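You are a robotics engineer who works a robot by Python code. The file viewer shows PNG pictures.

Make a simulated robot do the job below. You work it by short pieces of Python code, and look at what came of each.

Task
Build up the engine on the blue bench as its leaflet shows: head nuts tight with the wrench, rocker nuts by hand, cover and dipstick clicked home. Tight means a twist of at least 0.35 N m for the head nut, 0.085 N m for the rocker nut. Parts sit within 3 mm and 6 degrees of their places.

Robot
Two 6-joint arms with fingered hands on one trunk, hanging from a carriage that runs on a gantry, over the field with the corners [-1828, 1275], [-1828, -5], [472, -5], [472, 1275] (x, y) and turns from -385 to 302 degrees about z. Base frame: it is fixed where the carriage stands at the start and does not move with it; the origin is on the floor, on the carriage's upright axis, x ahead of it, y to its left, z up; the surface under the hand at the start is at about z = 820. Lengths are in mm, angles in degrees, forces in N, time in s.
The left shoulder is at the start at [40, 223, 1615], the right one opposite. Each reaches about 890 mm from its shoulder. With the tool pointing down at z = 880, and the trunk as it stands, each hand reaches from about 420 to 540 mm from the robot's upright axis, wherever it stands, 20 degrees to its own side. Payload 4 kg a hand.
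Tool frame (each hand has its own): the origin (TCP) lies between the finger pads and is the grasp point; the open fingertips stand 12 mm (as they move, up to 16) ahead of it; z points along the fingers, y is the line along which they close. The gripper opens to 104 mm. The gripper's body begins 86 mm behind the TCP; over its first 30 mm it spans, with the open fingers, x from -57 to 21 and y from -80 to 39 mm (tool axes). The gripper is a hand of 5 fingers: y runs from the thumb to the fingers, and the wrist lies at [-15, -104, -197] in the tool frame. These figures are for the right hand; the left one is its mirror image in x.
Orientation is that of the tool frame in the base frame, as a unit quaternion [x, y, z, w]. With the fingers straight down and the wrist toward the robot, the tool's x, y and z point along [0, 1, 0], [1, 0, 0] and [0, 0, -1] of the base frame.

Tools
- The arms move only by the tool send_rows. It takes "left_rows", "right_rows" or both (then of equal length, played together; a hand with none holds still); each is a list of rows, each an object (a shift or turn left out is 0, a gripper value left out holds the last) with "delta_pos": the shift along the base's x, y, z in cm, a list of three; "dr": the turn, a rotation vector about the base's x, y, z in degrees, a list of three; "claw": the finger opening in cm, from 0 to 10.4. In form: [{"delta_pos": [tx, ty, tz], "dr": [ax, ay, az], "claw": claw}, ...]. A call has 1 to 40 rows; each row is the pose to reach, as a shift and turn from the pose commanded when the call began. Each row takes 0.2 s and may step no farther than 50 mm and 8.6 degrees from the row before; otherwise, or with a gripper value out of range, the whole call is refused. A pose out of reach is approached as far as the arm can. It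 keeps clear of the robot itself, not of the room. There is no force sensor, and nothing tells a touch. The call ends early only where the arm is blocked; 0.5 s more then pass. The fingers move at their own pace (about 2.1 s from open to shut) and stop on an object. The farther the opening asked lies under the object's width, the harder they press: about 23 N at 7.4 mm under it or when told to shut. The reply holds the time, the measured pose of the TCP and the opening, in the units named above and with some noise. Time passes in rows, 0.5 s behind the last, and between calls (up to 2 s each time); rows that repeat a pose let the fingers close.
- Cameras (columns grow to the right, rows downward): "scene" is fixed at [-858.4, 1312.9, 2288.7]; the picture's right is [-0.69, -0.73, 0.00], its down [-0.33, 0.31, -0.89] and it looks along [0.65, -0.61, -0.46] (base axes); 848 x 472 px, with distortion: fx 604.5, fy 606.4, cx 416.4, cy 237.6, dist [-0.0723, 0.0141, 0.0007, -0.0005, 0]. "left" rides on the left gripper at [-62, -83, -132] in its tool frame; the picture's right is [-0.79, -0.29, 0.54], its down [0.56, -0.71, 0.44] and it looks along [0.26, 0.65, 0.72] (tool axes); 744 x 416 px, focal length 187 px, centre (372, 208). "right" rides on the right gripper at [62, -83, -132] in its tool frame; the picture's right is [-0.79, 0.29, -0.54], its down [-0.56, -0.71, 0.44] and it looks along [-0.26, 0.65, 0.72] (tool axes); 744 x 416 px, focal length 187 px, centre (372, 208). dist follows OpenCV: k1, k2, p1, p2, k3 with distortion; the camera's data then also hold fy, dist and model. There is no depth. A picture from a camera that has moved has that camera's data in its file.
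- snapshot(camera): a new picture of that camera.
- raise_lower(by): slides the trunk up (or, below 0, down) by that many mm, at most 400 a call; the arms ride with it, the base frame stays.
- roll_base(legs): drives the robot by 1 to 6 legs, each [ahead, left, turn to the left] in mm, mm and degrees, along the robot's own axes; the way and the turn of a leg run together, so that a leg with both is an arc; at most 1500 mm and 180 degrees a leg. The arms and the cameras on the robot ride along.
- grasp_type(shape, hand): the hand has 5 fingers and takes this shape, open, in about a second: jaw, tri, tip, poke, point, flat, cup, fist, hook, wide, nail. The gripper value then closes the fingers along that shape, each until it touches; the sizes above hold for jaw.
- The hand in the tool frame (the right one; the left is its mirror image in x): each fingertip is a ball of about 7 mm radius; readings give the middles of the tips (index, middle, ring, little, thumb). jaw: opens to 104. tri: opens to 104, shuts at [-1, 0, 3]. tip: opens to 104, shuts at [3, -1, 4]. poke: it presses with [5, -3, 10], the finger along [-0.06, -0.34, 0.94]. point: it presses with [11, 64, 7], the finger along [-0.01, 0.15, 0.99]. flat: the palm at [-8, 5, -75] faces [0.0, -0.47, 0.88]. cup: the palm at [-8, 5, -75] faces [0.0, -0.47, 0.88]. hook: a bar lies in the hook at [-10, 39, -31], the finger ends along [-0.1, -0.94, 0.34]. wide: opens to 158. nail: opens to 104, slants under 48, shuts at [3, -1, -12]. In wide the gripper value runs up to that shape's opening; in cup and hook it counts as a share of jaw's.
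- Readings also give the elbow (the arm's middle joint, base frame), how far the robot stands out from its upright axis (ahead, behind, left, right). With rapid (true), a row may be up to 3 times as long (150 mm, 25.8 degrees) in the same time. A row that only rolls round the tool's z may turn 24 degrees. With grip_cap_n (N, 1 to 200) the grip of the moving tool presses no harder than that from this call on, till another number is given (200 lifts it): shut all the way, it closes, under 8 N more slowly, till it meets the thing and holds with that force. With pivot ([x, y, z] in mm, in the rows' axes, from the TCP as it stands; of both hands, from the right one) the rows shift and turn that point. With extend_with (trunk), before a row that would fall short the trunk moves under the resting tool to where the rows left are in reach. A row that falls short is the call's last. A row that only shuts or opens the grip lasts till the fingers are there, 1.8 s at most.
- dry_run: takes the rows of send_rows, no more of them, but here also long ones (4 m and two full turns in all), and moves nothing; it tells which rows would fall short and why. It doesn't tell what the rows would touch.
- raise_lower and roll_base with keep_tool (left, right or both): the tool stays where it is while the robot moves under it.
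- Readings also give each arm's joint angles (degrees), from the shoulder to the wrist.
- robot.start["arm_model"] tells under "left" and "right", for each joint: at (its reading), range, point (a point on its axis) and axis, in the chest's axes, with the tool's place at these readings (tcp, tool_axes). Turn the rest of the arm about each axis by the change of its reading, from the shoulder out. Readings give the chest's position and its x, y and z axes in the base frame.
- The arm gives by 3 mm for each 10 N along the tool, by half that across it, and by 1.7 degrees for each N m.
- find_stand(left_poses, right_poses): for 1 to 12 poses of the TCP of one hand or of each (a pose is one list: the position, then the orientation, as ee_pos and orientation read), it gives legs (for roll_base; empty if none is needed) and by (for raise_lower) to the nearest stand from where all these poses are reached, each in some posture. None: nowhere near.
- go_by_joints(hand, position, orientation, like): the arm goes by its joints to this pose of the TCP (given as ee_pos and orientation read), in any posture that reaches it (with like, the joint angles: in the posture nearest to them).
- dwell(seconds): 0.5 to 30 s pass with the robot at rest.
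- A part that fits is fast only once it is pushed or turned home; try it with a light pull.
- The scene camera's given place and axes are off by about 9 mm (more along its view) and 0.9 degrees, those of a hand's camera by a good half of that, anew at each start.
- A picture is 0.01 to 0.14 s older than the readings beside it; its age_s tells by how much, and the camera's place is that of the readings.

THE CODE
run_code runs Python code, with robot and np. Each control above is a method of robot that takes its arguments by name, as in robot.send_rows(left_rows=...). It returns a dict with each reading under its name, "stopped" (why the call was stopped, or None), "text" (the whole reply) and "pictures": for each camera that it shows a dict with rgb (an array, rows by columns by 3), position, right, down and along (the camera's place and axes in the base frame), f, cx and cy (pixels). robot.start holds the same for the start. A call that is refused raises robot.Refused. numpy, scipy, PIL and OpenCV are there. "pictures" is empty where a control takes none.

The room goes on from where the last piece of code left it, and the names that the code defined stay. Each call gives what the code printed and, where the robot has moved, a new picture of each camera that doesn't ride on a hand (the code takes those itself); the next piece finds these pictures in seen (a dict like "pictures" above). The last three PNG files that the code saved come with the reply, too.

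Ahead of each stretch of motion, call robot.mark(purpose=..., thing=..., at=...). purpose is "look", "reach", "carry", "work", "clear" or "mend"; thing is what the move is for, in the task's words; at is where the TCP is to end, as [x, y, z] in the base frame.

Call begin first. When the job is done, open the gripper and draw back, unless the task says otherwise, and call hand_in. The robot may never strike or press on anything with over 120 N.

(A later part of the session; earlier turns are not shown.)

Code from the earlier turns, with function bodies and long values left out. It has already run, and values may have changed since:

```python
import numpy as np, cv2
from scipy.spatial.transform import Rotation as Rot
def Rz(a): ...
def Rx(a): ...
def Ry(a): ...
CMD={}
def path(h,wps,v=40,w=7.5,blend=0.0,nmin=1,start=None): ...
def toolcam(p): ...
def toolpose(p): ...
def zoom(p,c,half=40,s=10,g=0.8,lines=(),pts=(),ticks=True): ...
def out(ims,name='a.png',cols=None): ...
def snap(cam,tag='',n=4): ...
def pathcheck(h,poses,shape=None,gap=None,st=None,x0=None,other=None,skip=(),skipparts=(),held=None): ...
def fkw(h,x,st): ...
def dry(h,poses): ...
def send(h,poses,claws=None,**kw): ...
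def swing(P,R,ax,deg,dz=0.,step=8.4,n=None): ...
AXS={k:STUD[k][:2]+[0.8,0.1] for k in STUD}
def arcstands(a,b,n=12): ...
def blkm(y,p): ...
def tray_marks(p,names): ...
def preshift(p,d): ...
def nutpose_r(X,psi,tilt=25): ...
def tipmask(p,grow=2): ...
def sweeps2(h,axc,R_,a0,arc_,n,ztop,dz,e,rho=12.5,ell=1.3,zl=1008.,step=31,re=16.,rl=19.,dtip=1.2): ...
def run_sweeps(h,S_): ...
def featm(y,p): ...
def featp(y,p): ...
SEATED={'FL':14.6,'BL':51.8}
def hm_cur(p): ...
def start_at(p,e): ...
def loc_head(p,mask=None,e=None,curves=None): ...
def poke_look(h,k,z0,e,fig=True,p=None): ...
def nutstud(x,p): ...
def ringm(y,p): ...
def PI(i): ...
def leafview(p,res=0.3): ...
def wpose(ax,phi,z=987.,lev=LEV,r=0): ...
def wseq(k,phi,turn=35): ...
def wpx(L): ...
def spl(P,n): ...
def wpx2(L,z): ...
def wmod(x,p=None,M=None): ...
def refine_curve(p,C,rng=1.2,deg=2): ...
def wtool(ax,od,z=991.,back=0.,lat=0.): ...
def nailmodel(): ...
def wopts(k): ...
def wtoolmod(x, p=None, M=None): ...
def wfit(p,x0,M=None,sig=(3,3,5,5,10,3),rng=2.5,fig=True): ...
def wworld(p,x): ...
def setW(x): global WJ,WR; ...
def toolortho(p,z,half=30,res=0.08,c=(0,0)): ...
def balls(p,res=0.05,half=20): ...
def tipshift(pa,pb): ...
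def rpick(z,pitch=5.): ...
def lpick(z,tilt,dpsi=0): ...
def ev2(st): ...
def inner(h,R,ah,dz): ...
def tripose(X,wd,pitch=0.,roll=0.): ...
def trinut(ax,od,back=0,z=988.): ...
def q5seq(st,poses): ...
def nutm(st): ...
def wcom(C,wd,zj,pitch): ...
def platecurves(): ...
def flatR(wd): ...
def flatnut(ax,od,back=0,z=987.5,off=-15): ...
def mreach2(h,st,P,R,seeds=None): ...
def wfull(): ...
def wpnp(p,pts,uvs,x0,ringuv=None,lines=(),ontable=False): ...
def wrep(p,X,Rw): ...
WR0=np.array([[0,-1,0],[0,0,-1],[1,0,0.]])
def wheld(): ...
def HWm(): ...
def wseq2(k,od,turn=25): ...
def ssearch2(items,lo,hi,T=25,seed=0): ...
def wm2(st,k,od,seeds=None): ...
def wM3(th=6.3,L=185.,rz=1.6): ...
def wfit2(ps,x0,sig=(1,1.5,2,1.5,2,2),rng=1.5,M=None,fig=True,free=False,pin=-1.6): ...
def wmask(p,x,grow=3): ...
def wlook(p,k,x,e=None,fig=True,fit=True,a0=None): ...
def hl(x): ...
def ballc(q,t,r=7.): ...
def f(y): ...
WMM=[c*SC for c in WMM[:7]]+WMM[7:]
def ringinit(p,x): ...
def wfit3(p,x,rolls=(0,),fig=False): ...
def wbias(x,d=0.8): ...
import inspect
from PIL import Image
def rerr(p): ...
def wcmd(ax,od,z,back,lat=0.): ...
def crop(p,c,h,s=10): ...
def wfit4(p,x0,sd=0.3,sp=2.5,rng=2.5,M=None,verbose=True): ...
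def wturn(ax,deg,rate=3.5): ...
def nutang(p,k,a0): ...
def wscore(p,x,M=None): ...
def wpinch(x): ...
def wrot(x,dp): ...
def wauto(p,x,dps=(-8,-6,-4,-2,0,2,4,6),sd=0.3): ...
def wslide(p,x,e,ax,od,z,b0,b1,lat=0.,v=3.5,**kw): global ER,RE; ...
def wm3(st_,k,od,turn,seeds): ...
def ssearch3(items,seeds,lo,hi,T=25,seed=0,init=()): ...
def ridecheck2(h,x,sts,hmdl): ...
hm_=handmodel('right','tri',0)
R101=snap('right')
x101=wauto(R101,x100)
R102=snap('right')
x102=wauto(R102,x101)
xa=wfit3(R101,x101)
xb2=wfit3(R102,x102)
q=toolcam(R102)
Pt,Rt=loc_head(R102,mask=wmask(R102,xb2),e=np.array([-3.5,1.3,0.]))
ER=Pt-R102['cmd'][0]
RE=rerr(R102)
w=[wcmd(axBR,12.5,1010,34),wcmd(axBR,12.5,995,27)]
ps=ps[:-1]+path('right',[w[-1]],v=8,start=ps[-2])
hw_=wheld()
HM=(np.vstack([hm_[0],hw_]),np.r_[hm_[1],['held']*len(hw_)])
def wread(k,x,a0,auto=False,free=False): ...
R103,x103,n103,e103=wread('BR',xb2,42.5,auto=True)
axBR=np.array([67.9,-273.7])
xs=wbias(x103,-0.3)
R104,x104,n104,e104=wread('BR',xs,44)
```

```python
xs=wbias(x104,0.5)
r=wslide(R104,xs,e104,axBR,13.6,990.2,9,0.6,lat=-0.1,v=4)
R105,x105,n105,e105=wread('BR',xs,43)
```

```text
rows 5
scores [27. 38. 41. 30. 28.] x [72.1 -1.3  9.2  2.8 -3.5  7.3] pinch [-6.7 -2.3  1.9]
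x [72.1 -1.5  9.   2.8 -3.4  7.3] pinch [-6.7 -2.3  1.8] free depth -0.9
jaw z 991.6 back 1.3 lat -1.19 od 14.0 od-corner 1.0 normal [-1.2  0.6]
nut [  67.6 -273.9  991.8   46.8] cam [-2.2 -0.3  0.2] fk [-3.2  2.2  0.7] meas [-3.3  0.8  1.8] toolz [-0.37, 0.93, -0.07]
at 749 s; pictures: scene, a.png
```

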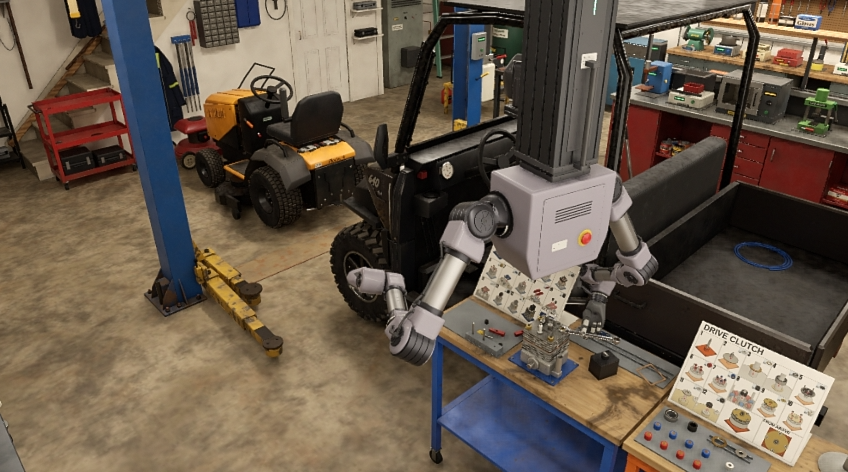

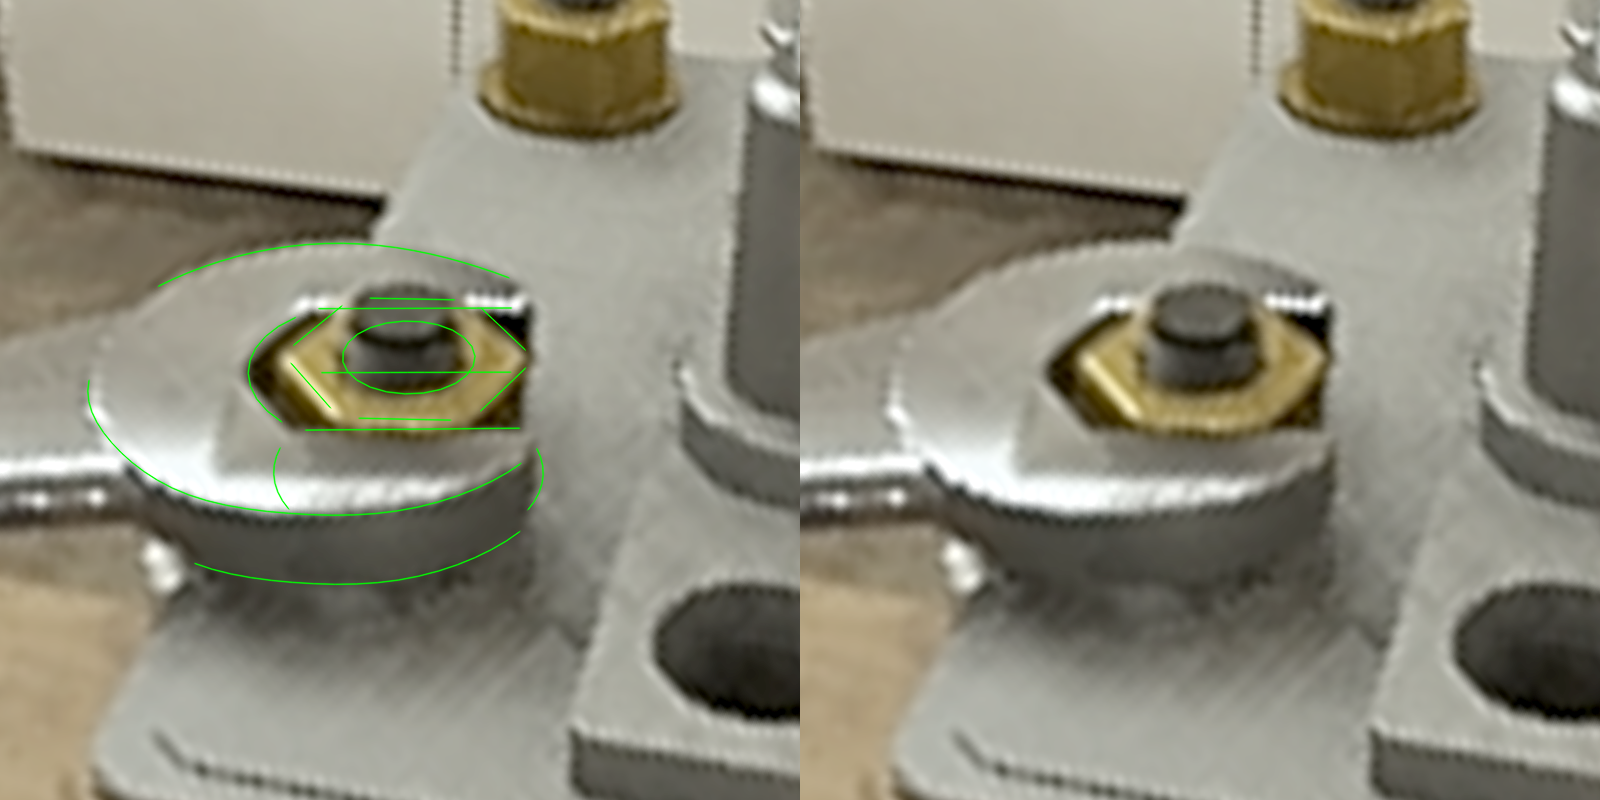

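```python
e_free=np.array([-2.1,0.4,0.1])
def wturn(ax,deg,rate=3.5,dz=0.,**kw):
    P0,R0=CMD['right'];ps=swing(P0,R0,ax-e_free[:2],deg,dz=dz,step=rate);return send('right',ps,**kw)
wturn(axBR,-38,rate=5,grip_cap_n=8)
R106,x106,n106,e106=wread('BR',x105,9)
```

```text
scores [30. 37. 38. 26. 27.] x [72.2 -2.6  9.6  2.  -0.3  9.5] pinch [-6.2 -2.2 -0.8]
x [72.1 -2.6  9.9  2.6 -1.1 11.1] pinch [-6.  -3.1 -2.6] free depth 4.6
jaw z 992.7 back 0.8 lat -3.29 od -20.3 od-corner 0.7 normal [-0.2  3.8]
nut [  68.5 -273.4  991.8   12.3] cam [-2.5 -2.9  0.3] fk [-3.3 -1.9  2.3] meas [-3.8 -2.8  1.1] toolz [0.28, 0.96, -0.07]
at 751 s; pictures: scene, a.png
```

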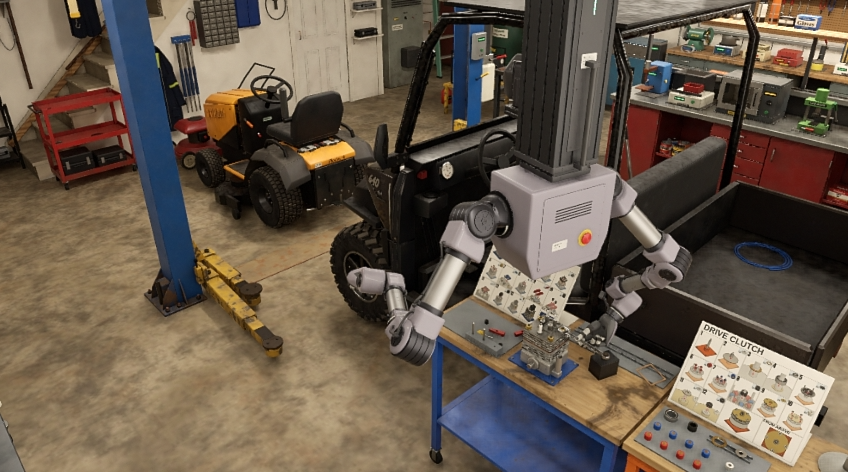

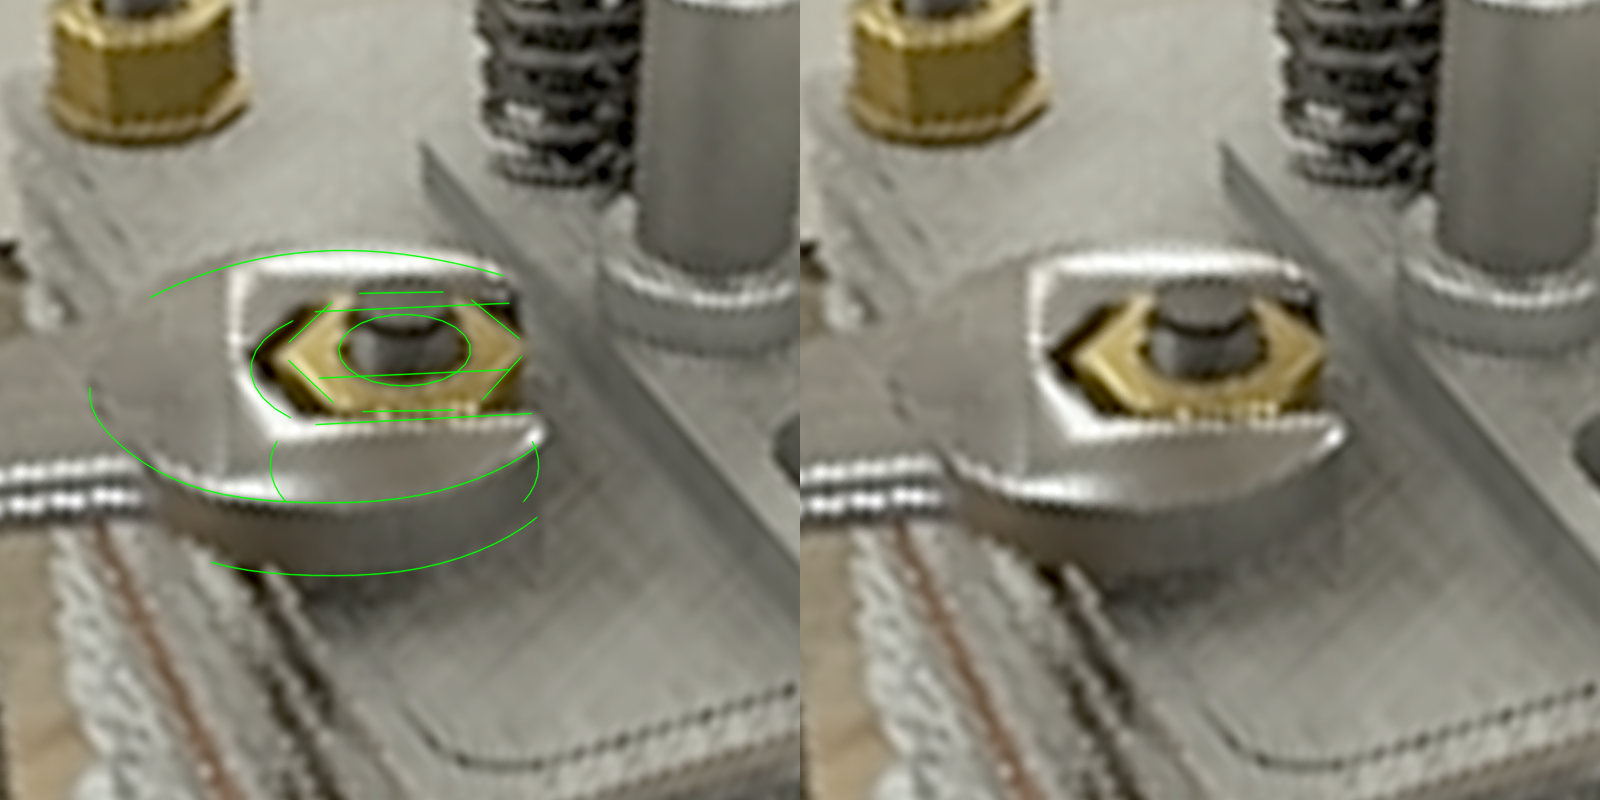

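```python
P0,R0=CMD['right']
ps1=swing(P0,R0,axBR-e_free[:2],7.5,step=4)
Pa,Ra=ps1[-1];ua=Rz(-17)@[1,0,0]
ps2=path('right',[(Pa-ua*19+[0,0,1.],Ra)],v=7,w=5,start=ps1[-1])
robot.mark(purpose='clear',thing='wrench off the back-right head nut',at=[float(v) for v in ps2[-1][0]])
r=send('right',ps1+ps2,grip_cap_n=6.5)
SEATED['BR']=12.3
R107,x107,n107,e107=wread('BR',np.r_[72.2,-1.3,9.8,3,-2,9],12,auto=True)
print('give by camera',(e106-e107)@toolpose(R106)[1],'by joints',(R106['fk']-R107['fk'])@toolpose(R106)[1],R107['tips'][[0,1,4]])
```

```text
scores [25. 30. 29. 46. 47. 34. 27. 25.] x [72.2 -2.5 10.3  2.  -8.1  9.6] pinch [-6.2 -2.4  0.2]
x [72.2 -2.5 10.3  1.9 -8.1  9.6] pinch [-6.3 -2.4  0.2] free depth -1.3
jaw z 993.1 back 18.8 lat 2.29 od -14.3 od-corner 2.4 normal [-1.4 -3.5]
nut [  68.8 -273.4  991.9   17.2] cam [ 0.1  1.  -0.3] fk [-1.8  1.3  1.7] meas [-1.3  1.3  1.3] toolz [0.16, 0.99, -0.07]
give by camera [-1.3 -0.4 -4.5] by joints [-0.4 -0.4 -3.6] [[  5.8   4.6   3.1]
 [-10.7   3.4   5.1]
 [  1.8  -5.9   2.7]]
at 753 s; pictures: scene, a.png
```

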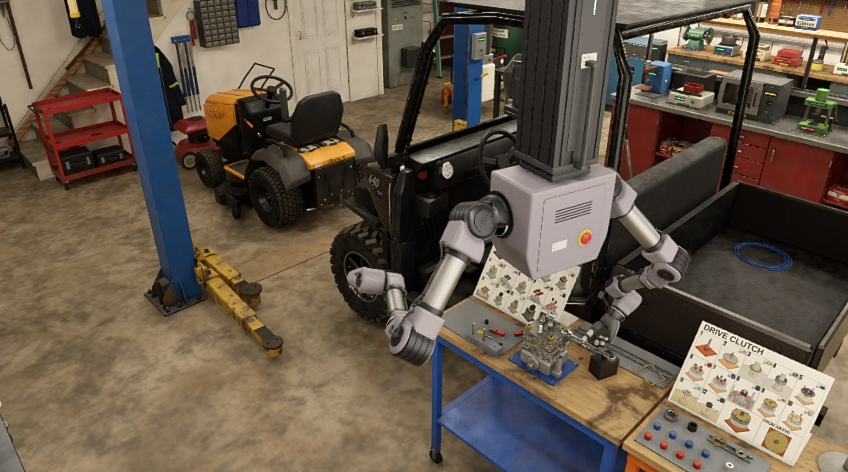

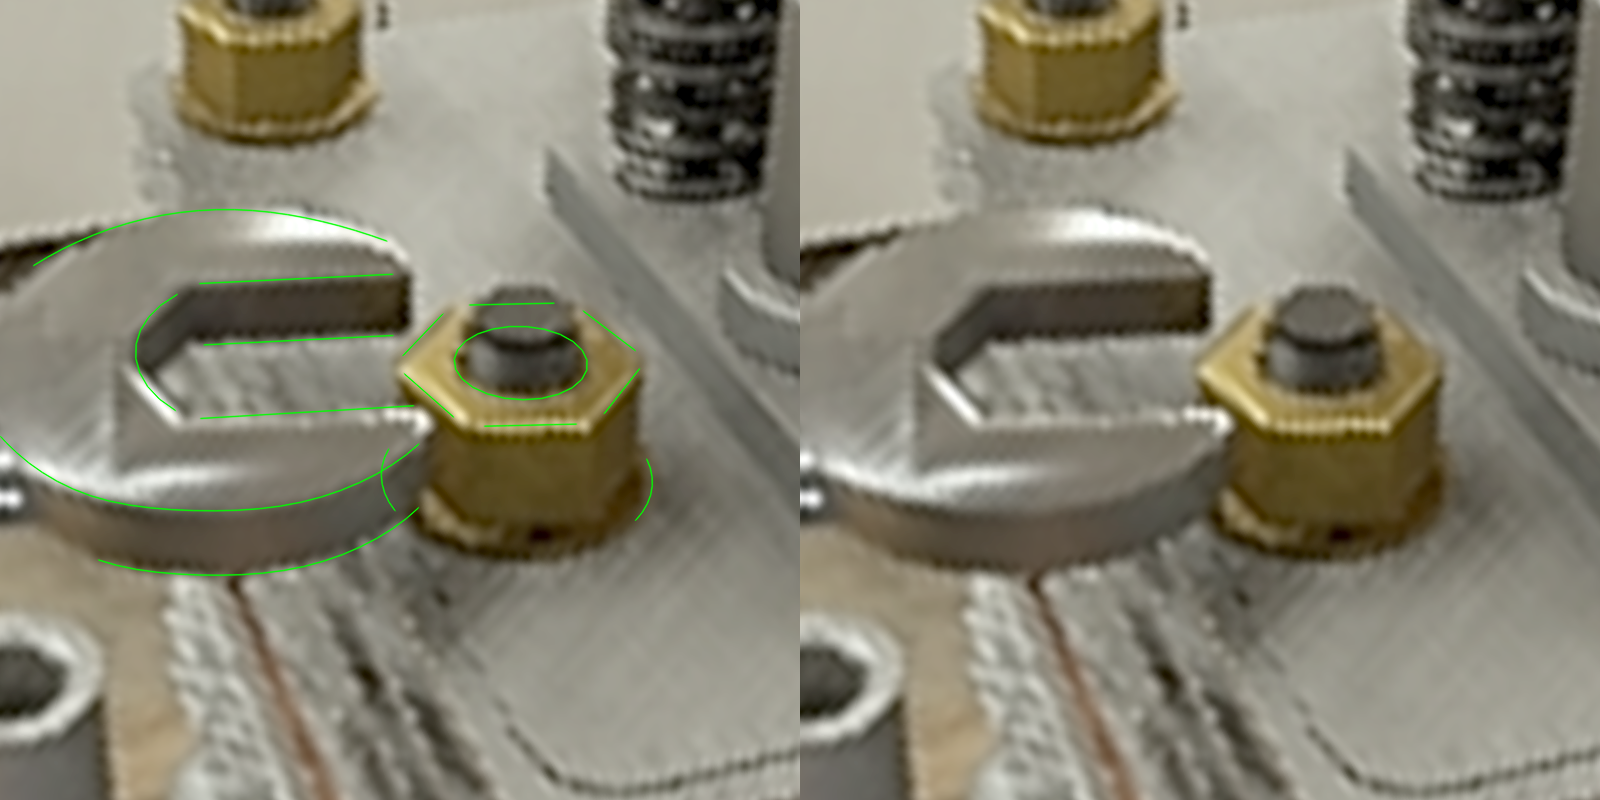

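```python
SEATED['BR']=14.;xs=wbias(x107,-0.5);xs[4]=-6.5;setW(xs);ER=np.array([-1.0,0.8,0.]);RE=rerr(R107)
axFR=np.array([68.3,-201.4])
w=[wcmd((41,-262),-14,996,0),wcmd(axFR,-13.8,996,31),wcmd(axFR,-13.8,993,24)]
ps=path('right',w,v=22,w=6,blend=5)
hw_=wheld();HM=(np.vstack([hm_[0],hw_]),np.r_[hm_[1],['held']*len(hw_)])
print(len(ps),dry('right',ps)[0],pathcheck('right',[(P+ER,R) for P,R in ps],HM),pathcheck('right',[(P+ER,R) for P,R in ps]+[wtool(axFR,-13.8-d) for d in np.arange(0,66,6)],'tri',0))
robot.mark(purpose='carry',thing='wrench to the front-right head nut',at=[float(v) for v in ps[-1][0]])
r=send('right',ps)
R108,x108,n108,e108=wread('FR',x107,16.2,auto=True)
```

```text
5 True {'margin': 22.4, 'clear': (6.1, 'head', 'held', 4), 'jump': 4, 'n': 5, 'x': array([-42.5,  27. ,  96.4,  77.9, -65.7,  57.9])} {'margin': 10.7, 'clear': (37.4, 'tube', 'index', 7), 'jump': 5, 'n': 16, 'x': array([-55.3,   2.7, 103. ,  79.1, -23.7,  76.7])}
scores [22. 25. 34. 32. 49. 46. 24. 26.] x [72.  -1.6 10.   2.8 -7.4 10.3] pinch [-6.3 -2.7 -1.1]
x [72.  -1.5 10.1  2.8 -7.5 10.3] pinch [-6.3 -2.6 -1. ] free depth 0.9
jaw z 993.1 back 24.2 lat 0.34 od -13.1 od-corner -0.2 normal [ 1.2 -1.4]
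nut [  68.7 -201.5  991.8   17.3] cam [-0.8  0.6  1.6] fk [-1.   1.9  1.2] meas [-1.8  1.3  2.2] toolz [0.15, 0.98, -0.1]
at 754 s; pictures: scene, a.png
```

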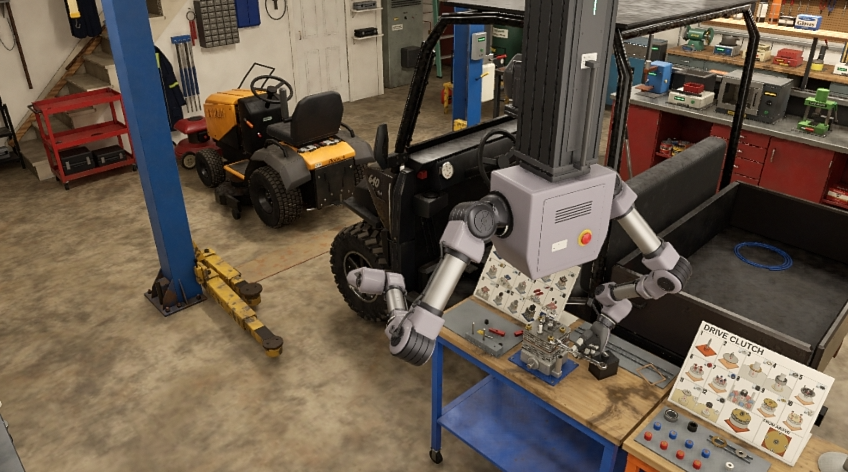

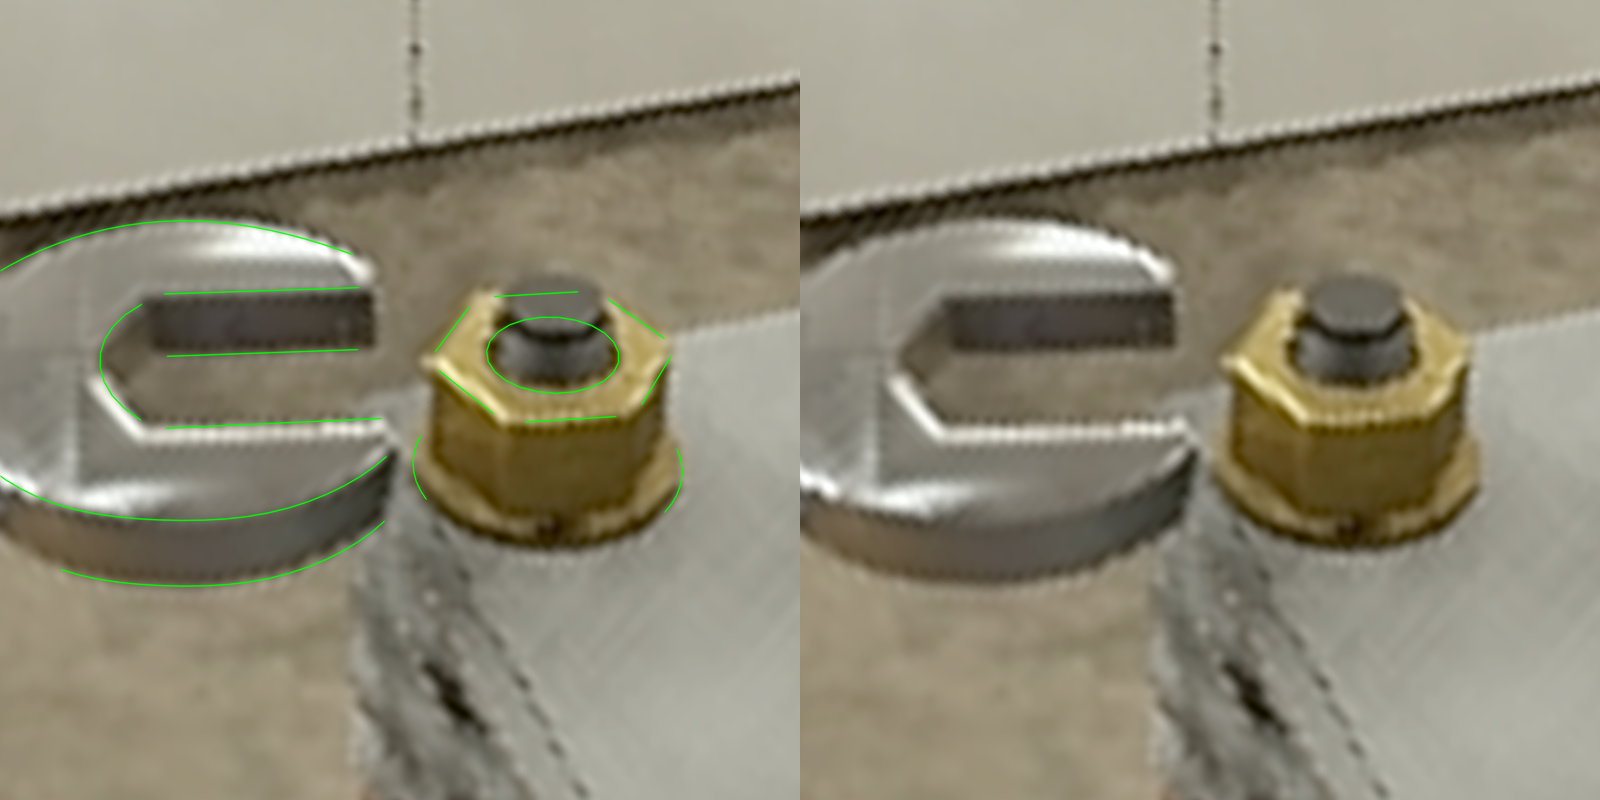

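```python
axFR=np.array([68.6,-201.5]);xs=wbias(x108,0.2)
robot.mark(purpose='work',thing='wrench on the front-right head nut',at=[float(v) for v in wcmd(axFR,-13,990.8,0)[0]])
r=wslide(R108,xs,e108,axFR,-13.0,990.6,19.5,11.5,lat=-0.7,v=4)
R109,x109,n109,e109=wread('FR',xs,17);print(R109['tips'][[0,1,4]])
```

```text
rows 5
scores [29. 31. 47. 39. 28.] x [71.7 -1.9 10.5  2.5 -6.8 10.2] pinch [-6.6 -2.6 -0.5]
x [71.7 -1.9 10.5  2.5 -6.8 10.2] pinch [-6.6 -2.6 -0.5] free depth -0.2
jaw z 990.1 back 12.4 lat -1.10 od -12.9 od-corner 0.5 normal [-0.1  1. ]
nut [  68.3 -201.7  991.7   18.4] cam [-1.6 -0.1  1. ] fk [-0.8  1.5  0.8] meas [-2.1  0.8 -0.3] toolz [0.14, 0.98, -0.13]
[[ 5.4  4.2  1.8]
 [-9.8  2.5  4.7]
 [-0.3 -5.6  3.5]]
at 755 s; pictures: scene, a.png
```

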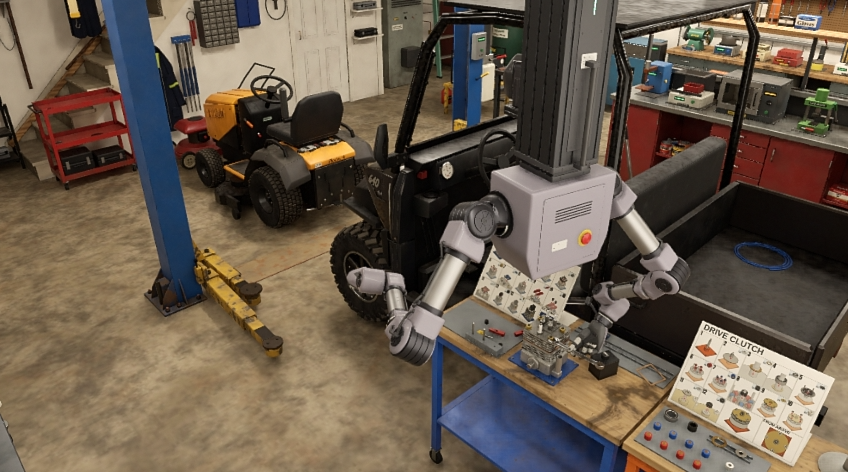

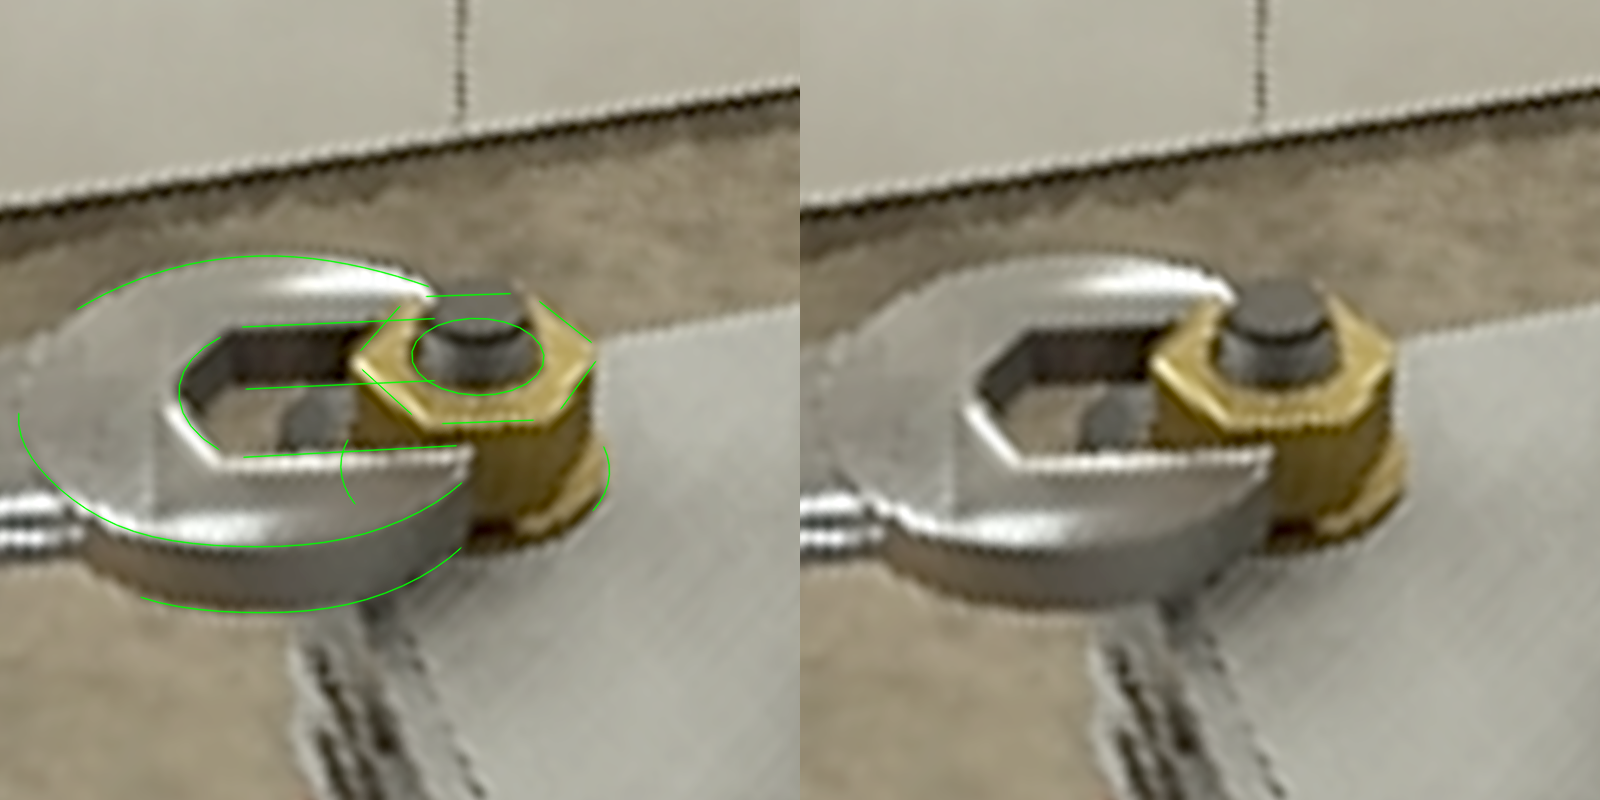

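```python
xs=wbias(x109,1.0);setW(xs);ER=e109.copy();RE=rerr(R109);e_free=np.array([-1.3,0.2,1.1])
A=wcmd(axFR,-13.0,990.3,0.4,0.)
ps1=path('right',[A],v=4.5,w=2,nmin=3)
sw=swing(*A,axFR-e_free[:2],-26,step=4.5);ps2=[]
for i,(P,R) in enumerate(sw):
    s=min(1,(i+1)/(len(sw)-1));c=P+R@[0,0,2.]
    R2=Rz(8*s)@Rot.from_rotvec(np.radians(3.5*s)*R[:,0]).as_matrix()@R;ps2.append((c-R2@[0,0,2.],R2))
print(len(ps1),len(ps2),ps2[-1][1][:,2],dry('right',ps1+ps2)[0],pathcheck('right',[(P+e_free,R) for P,R in ps1+ps2],'tri',0))
assert ps2[-1][1][2,2]>A[1][2,2]
r=send('right',ps1+ps2)
xe=np.array(xs);c=wpinch(xe);xe[5]-=8;xe[4]+=3;xe[:3]+=c+[0,0,0.9]-wpinch(xe)
R110,x110,n110,e110=wread('FR',xe,-5,auto=True);print(R110['tips'][[0,1,4]])
```

```text
4 7 [ 0.4  0.9 -0.1] True {'margin': 20.5, 'clear': (32.5, 'tube', 'index', 9), 'jump': 2, 'n': 11, 'x': array([-45.5,  22.8,  96.6,  85.5, -53.5,  60.9])}
scores [26. 24. 26. 32. 26. 33. 31. 27.] x [70.9  1.6  1.1  5.3 -3.   2.3] pinch [-8.1 -2.7  0.9]
x [71.1  1.2  1.1  2.2 -3.4  0.9] pinch [-8.   1.1  2.7] free depth -2.8
jaw z 988.8 back 1.9 lat -0.65 od -39.7 od-corner -7.8 normal [-1.4  0.1]
nut [  68.4 -201.4  991.8    0.4] cam [-2.3  0.1  1.2] fk [-1.3  2.7  0.4] meas [-3.3  1.9  1.4] toolz [0.43, 0.9, -0.05]
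[[ 5.7  4.4  2.6]
 [-9.7  0.2  2.8]
 [ 1.3 -3.   2.4]]
at 758 s; pictures: scene, a.png
```

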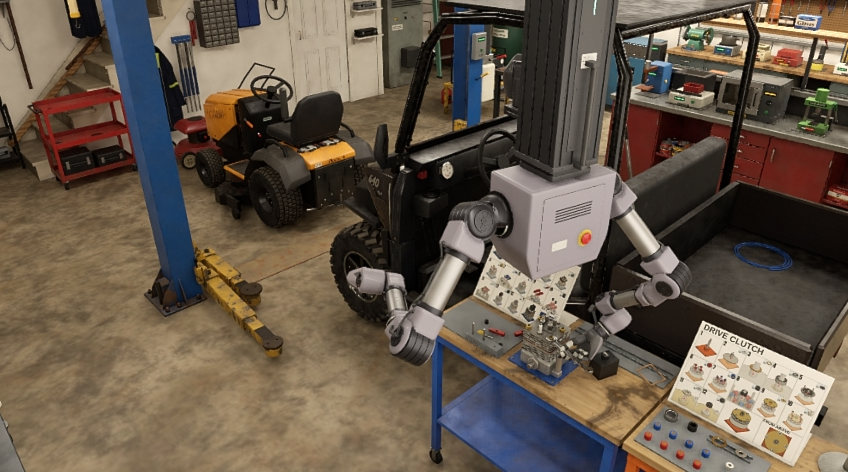

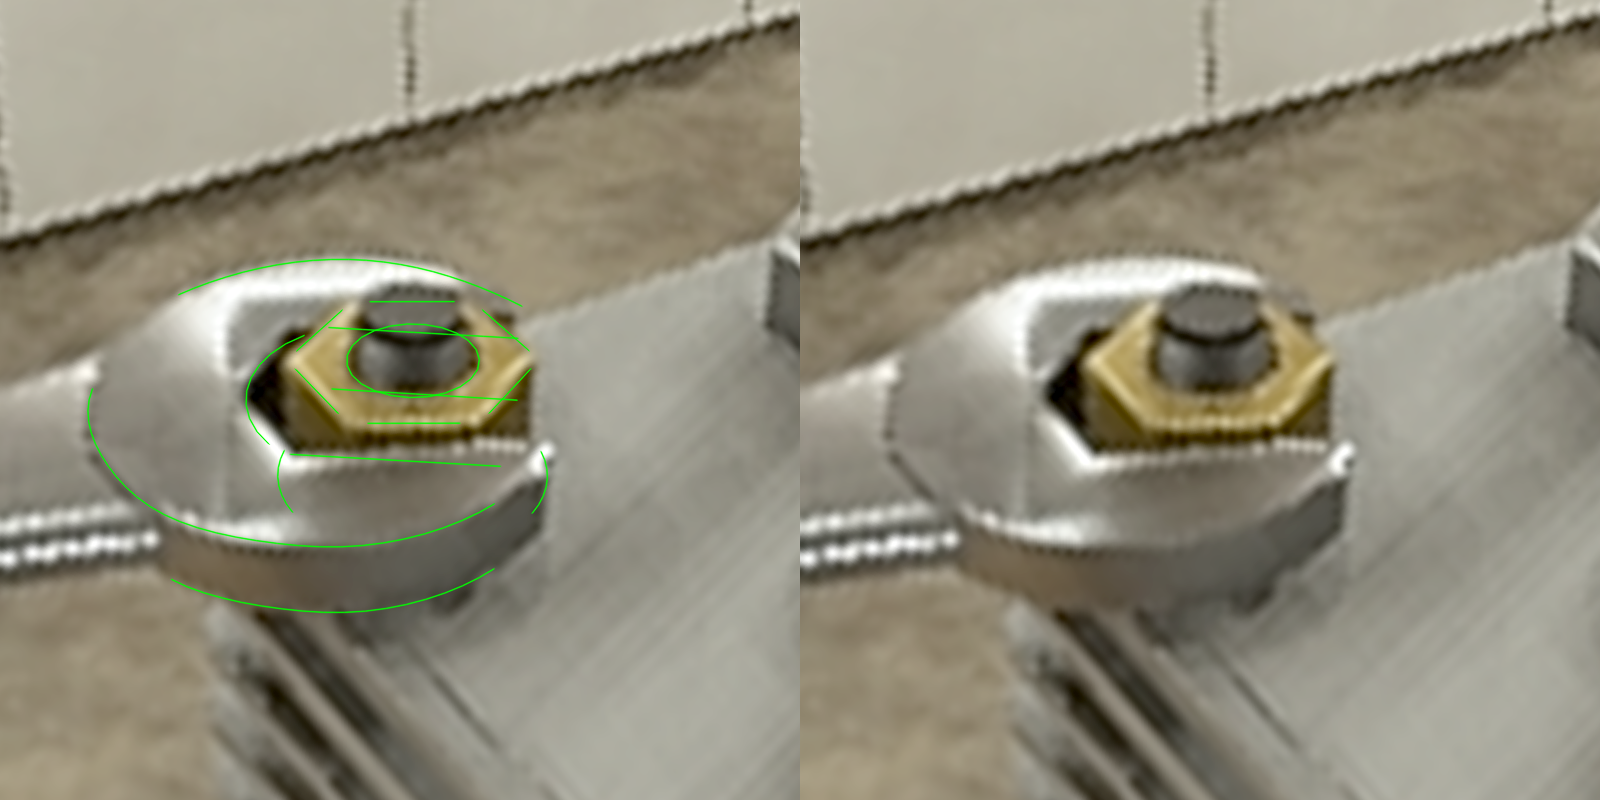

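```python
out([crop(R109,(385,255),(105,80),4),crop(R110,(385,255),(105,80),4)],'a.png')
best=[]
for yw in (6,9,12,15,18):
    for pt in (-2,1,4):
        x_=np.r_[71.2,1.2,1.5,pt,-3,yw];y=wfit4(R110,x_,rng=2,verbose=False,M=WMM[:7]);best.append((wscore(R110,y,WMM[:7]),y))
best.sort(key=lambda t:-t[0]);print(best[:3])
y=wfit3(R110,best[0][1]);print(y)
q=toolcam(R110);out([zoom(q,(310,195),half=40,s=9,lines=[c for c,_ in wtoolmod(y,None,WMM)]),zoom(q,(460,300),half=50,s=7,lines=[c for c,_ in wtoolmod(y,None,WMM)])],'b.png')
```

```text
[(np.float32(42.772), array([70.9,  0.9,  1.5,  1.4, -2.6, 14.9])), (np.float32(42.68537), array([70.9,  0.9,  1.6,  1.4, -2.7, 15.3])), (np.float32(42.666546), array([70.9,  1. ,  1.6,  1.5, -2.7, 15.5]))]
fit [70.74  1.26  1.22  5.03 -3.8   8.95] sd [0.12 0.47 0.72 0.15 0.37 0.25] med [0.24]
pinch point [-7.7 -2.7 -8.2]
tips [[8.2, -15.5, -6.4], [11.0, 0.0, -3.7], [9.1, -10.5, 0.6]]
[70.7  1.3  1.2  5.  -3.8  9. ]
Traceback (most recent call last):
  File "code435", line 8, in <module>
    q=toolcam(R110);out([zoom(q,(310,195),half=40,s=9,lines=[c for c,_ in wtoolmod(y,None,WMM)]),zoom(q,(460,300),half=50,s=7,lines=[c for c,_ in wtoolmod(y,None,WMM)])],'b.png')
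                    ~~~^^^^^^^^^^^^^^^^^^^^^^^^^^^^^^^^^^^^^^^^^^^^^^^^^^^^^^^^^^^^^^^^^^^^^^^^^^^^^^^^^^^^^^^^^^^^^^^^^^^^^^^^^^^^^^^^^^^^^^^^^^^^^^^^^^^^^^^^^^^^^^^^^^^^^^^^^^^
  File "code14", line 42, in out
    Image.fromarray(np.vstack([np.hstack(ims[i:i+cols]) for i in range(0,len(ims),cols)])).save(name)
                               ~~~~~~~~~^^^^^^^^^^^^^^^
ValueError: all the input array dimensions except for the concatenation axis must match exactly, but along dimension 0, the array at index 0 has size 720 and the array at index 1 has size 700
at 758 s; pictures: a.png
```

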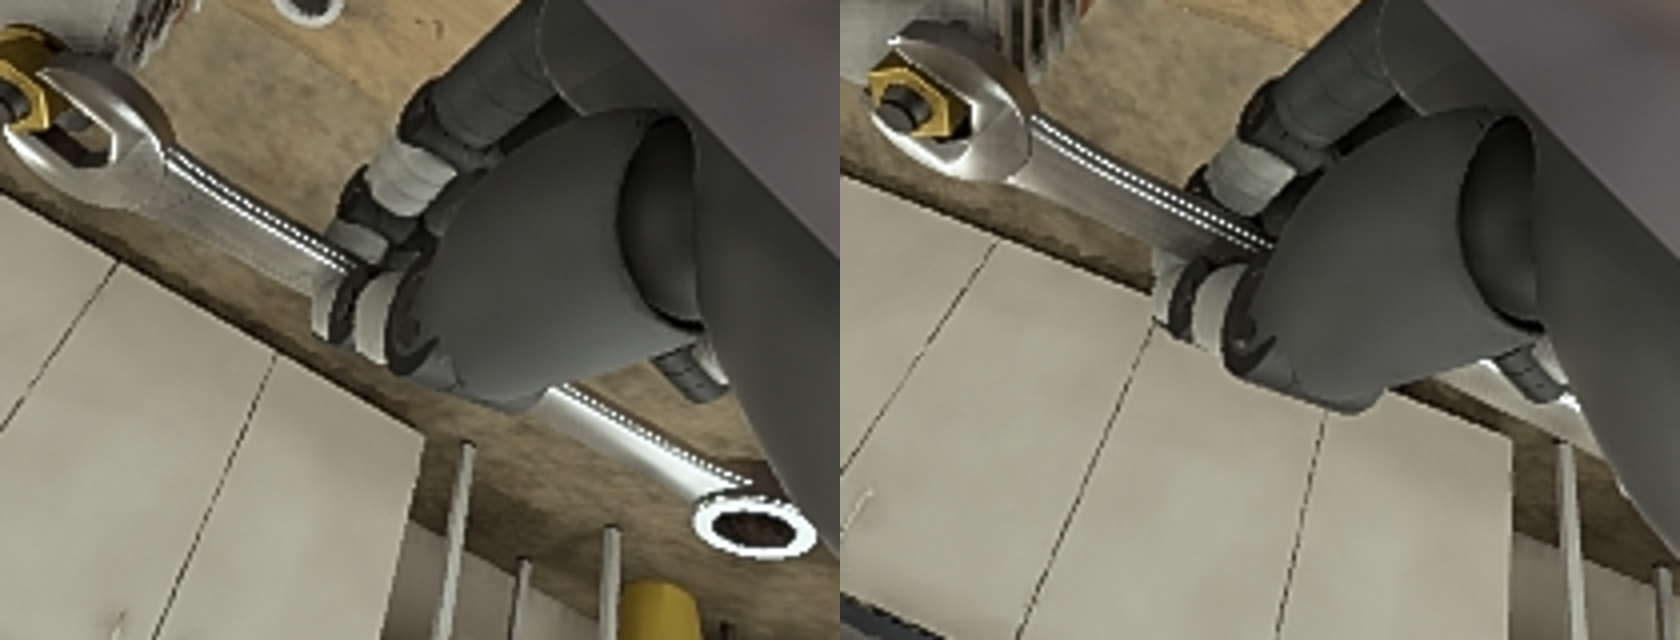

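```python
x110=best[0][1].copy()
# handle edges against the picture
def hedges(x,w=6.,th=1.75,a=30,b=170):
    R=WR0@Rz(x[5])@Rx(x[3])@Ry(x[4]);t=np.linspace(a,b,30)
    return [x[:3]+np.c_[np.full(30,2.7+s*w),t,np.full(30,-3.15+u_*th)]@R.T for s,u_ in ((1,1),(-1,1),(1,-1),(-1,-1))]
ims=[]
for p,x in ((R109,x109),(R110,x110)):
    q=toolcam(p);ims.append(zoom(q,(385,255),half=105,s=4,lines=[c for c,_ in wtoolmod(x,None,WMM)]+hedges(x)[:2]))
out(ims,'a.png')
for c in hedges(x110,a=70,b=118)[:2]: print(c[[0,10,20,29]].round(1).tolist())
```

```text
[[1.0, 0.3, -8.0], [-14.9, -0.1, -12.3], [-30.9, -0.5, -16.6], [-45.3, -0.8, -20.4]]
[[4.1, 0.8, -19.6], [-11.9, 0.5, -23.9], [-27.9, 0.1, -28.1], [-42.2, -0.3, -32.0]]
at 758 s; pictures: a.png
```

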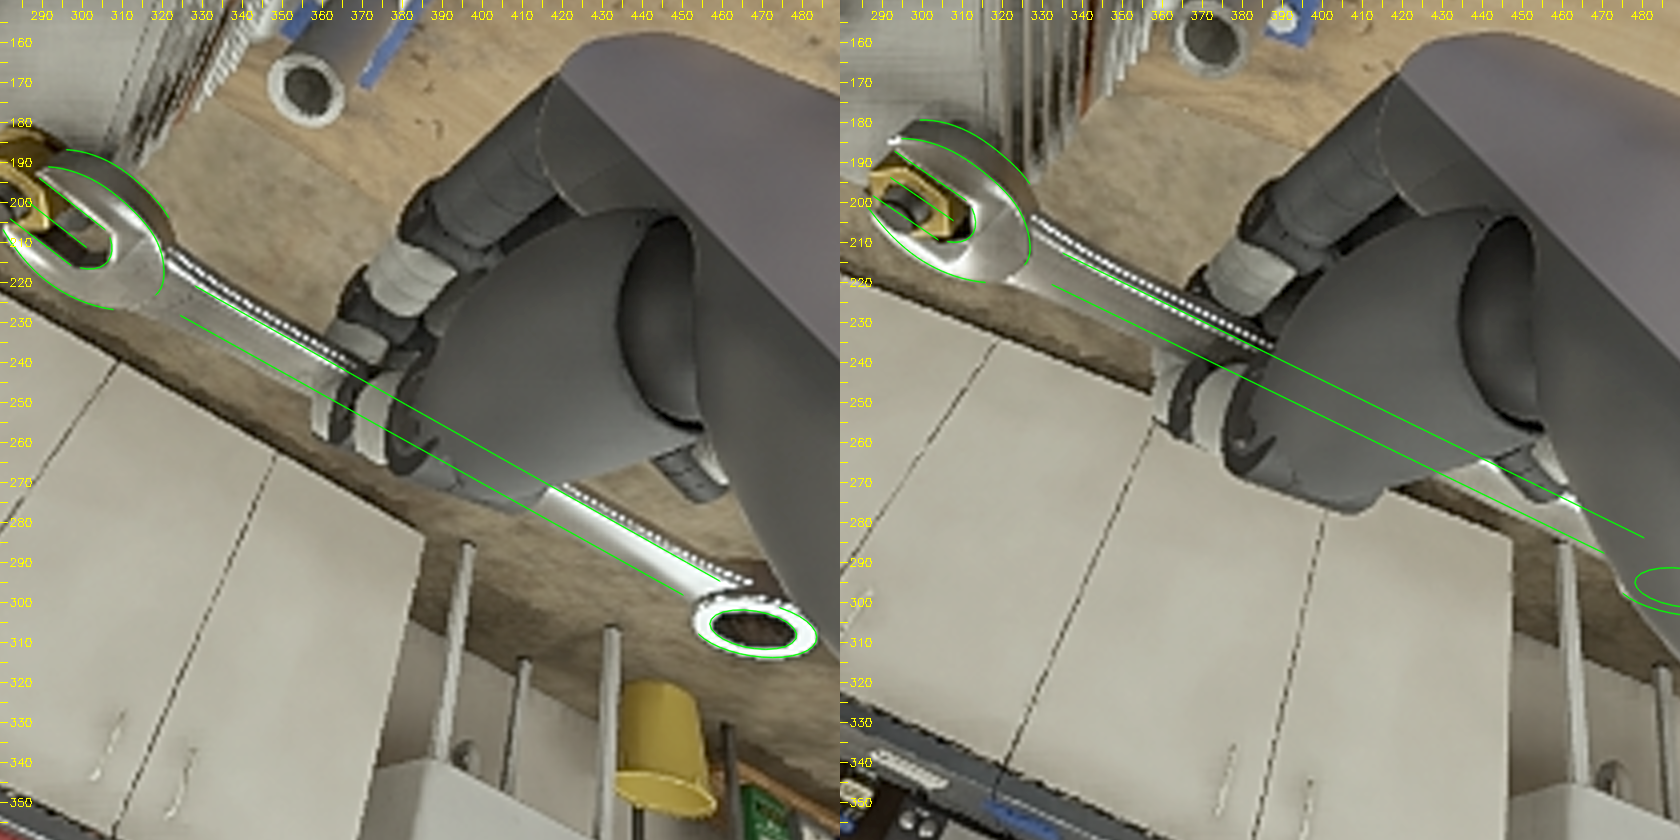

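```python
def wread2(k,x,a0):
    p=snap('right');best=[]
    for dy in (-3,0,3):
        for dp in (-3,0,3):
            for dd in (-3,0,3):
                x_=np.array(x,float)+[0,dd,0,dp,0,dy];y=wfit4(p,x_,rng=2,verbose=False,M=WMM[:7]);best.append((wscore(p,y,WMM[:7]),y))
    best.sort(key=lambda t:-t[0]);x=best[0][1];print('x',x,'pinch',wpinch(x),round(best[0][0]))
    import io,contextlib
    f=io.StringIO()
    with contextlib.redirect_stdout(f): x,n,e=wlook(p,k,x,fit=False,a0=a0)
    print(f.getvalue().split('\n')[-2]);Rt=toolpose(p)[1];n=nutang(p,k,a0);n=nutang(p,k,n[3])
    Pq,Rq=fkw('right',np.delete(p['q'],2),p['stand']);p['fk']=Pq-p['cmd'][0];p['ms']=p['meas'][0]-p['cmd'][0];p['e']=e
    print('nut',n,'cam',e,'fk',p['fk'],'meas',p['ms'],'toolz',Rt[:,2].round(2).tolist(),p['tips'].tolist())
    out([zoom(toolcam(p),(385,255),half=105,s=4,lines=[c for c,_ in wtoolmod(x,None,WMM)]+hedges(x)[:2])],'b.png')
    return p,x,n,e
wturn(axFR,-11,rate=3.5)
R111,x111,n111,e111=wread2('FR',x110,-4)
```

```text
x [70.6 -0.1  2.3  1.3 -1.7 12.2] pinch [ -7.3   1.2 -11.6] 40
jaw z 988.6 back 2.6 lat 0.20 od -39.1 od-corner -6.1 normal [-1.1  3. ]
nut [  68.3 -201.5  991.7   -1.7] cam [-2.5 -1.1 -1. ] fk [-1.4  1.1  0.4] meas [-4.1 -0.3  0.9] toolz [0.59, 0.8, -0.06] [[6.7, 4.3, 4.7], [-9.7, 0.2, 2.8], [-27.3, -4.1, -65.8], [-42.9, -7.4, -70.4], [0.8, -2.7, 1.7]]
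at 759 s; pictures: scene, a.png, b.png
```

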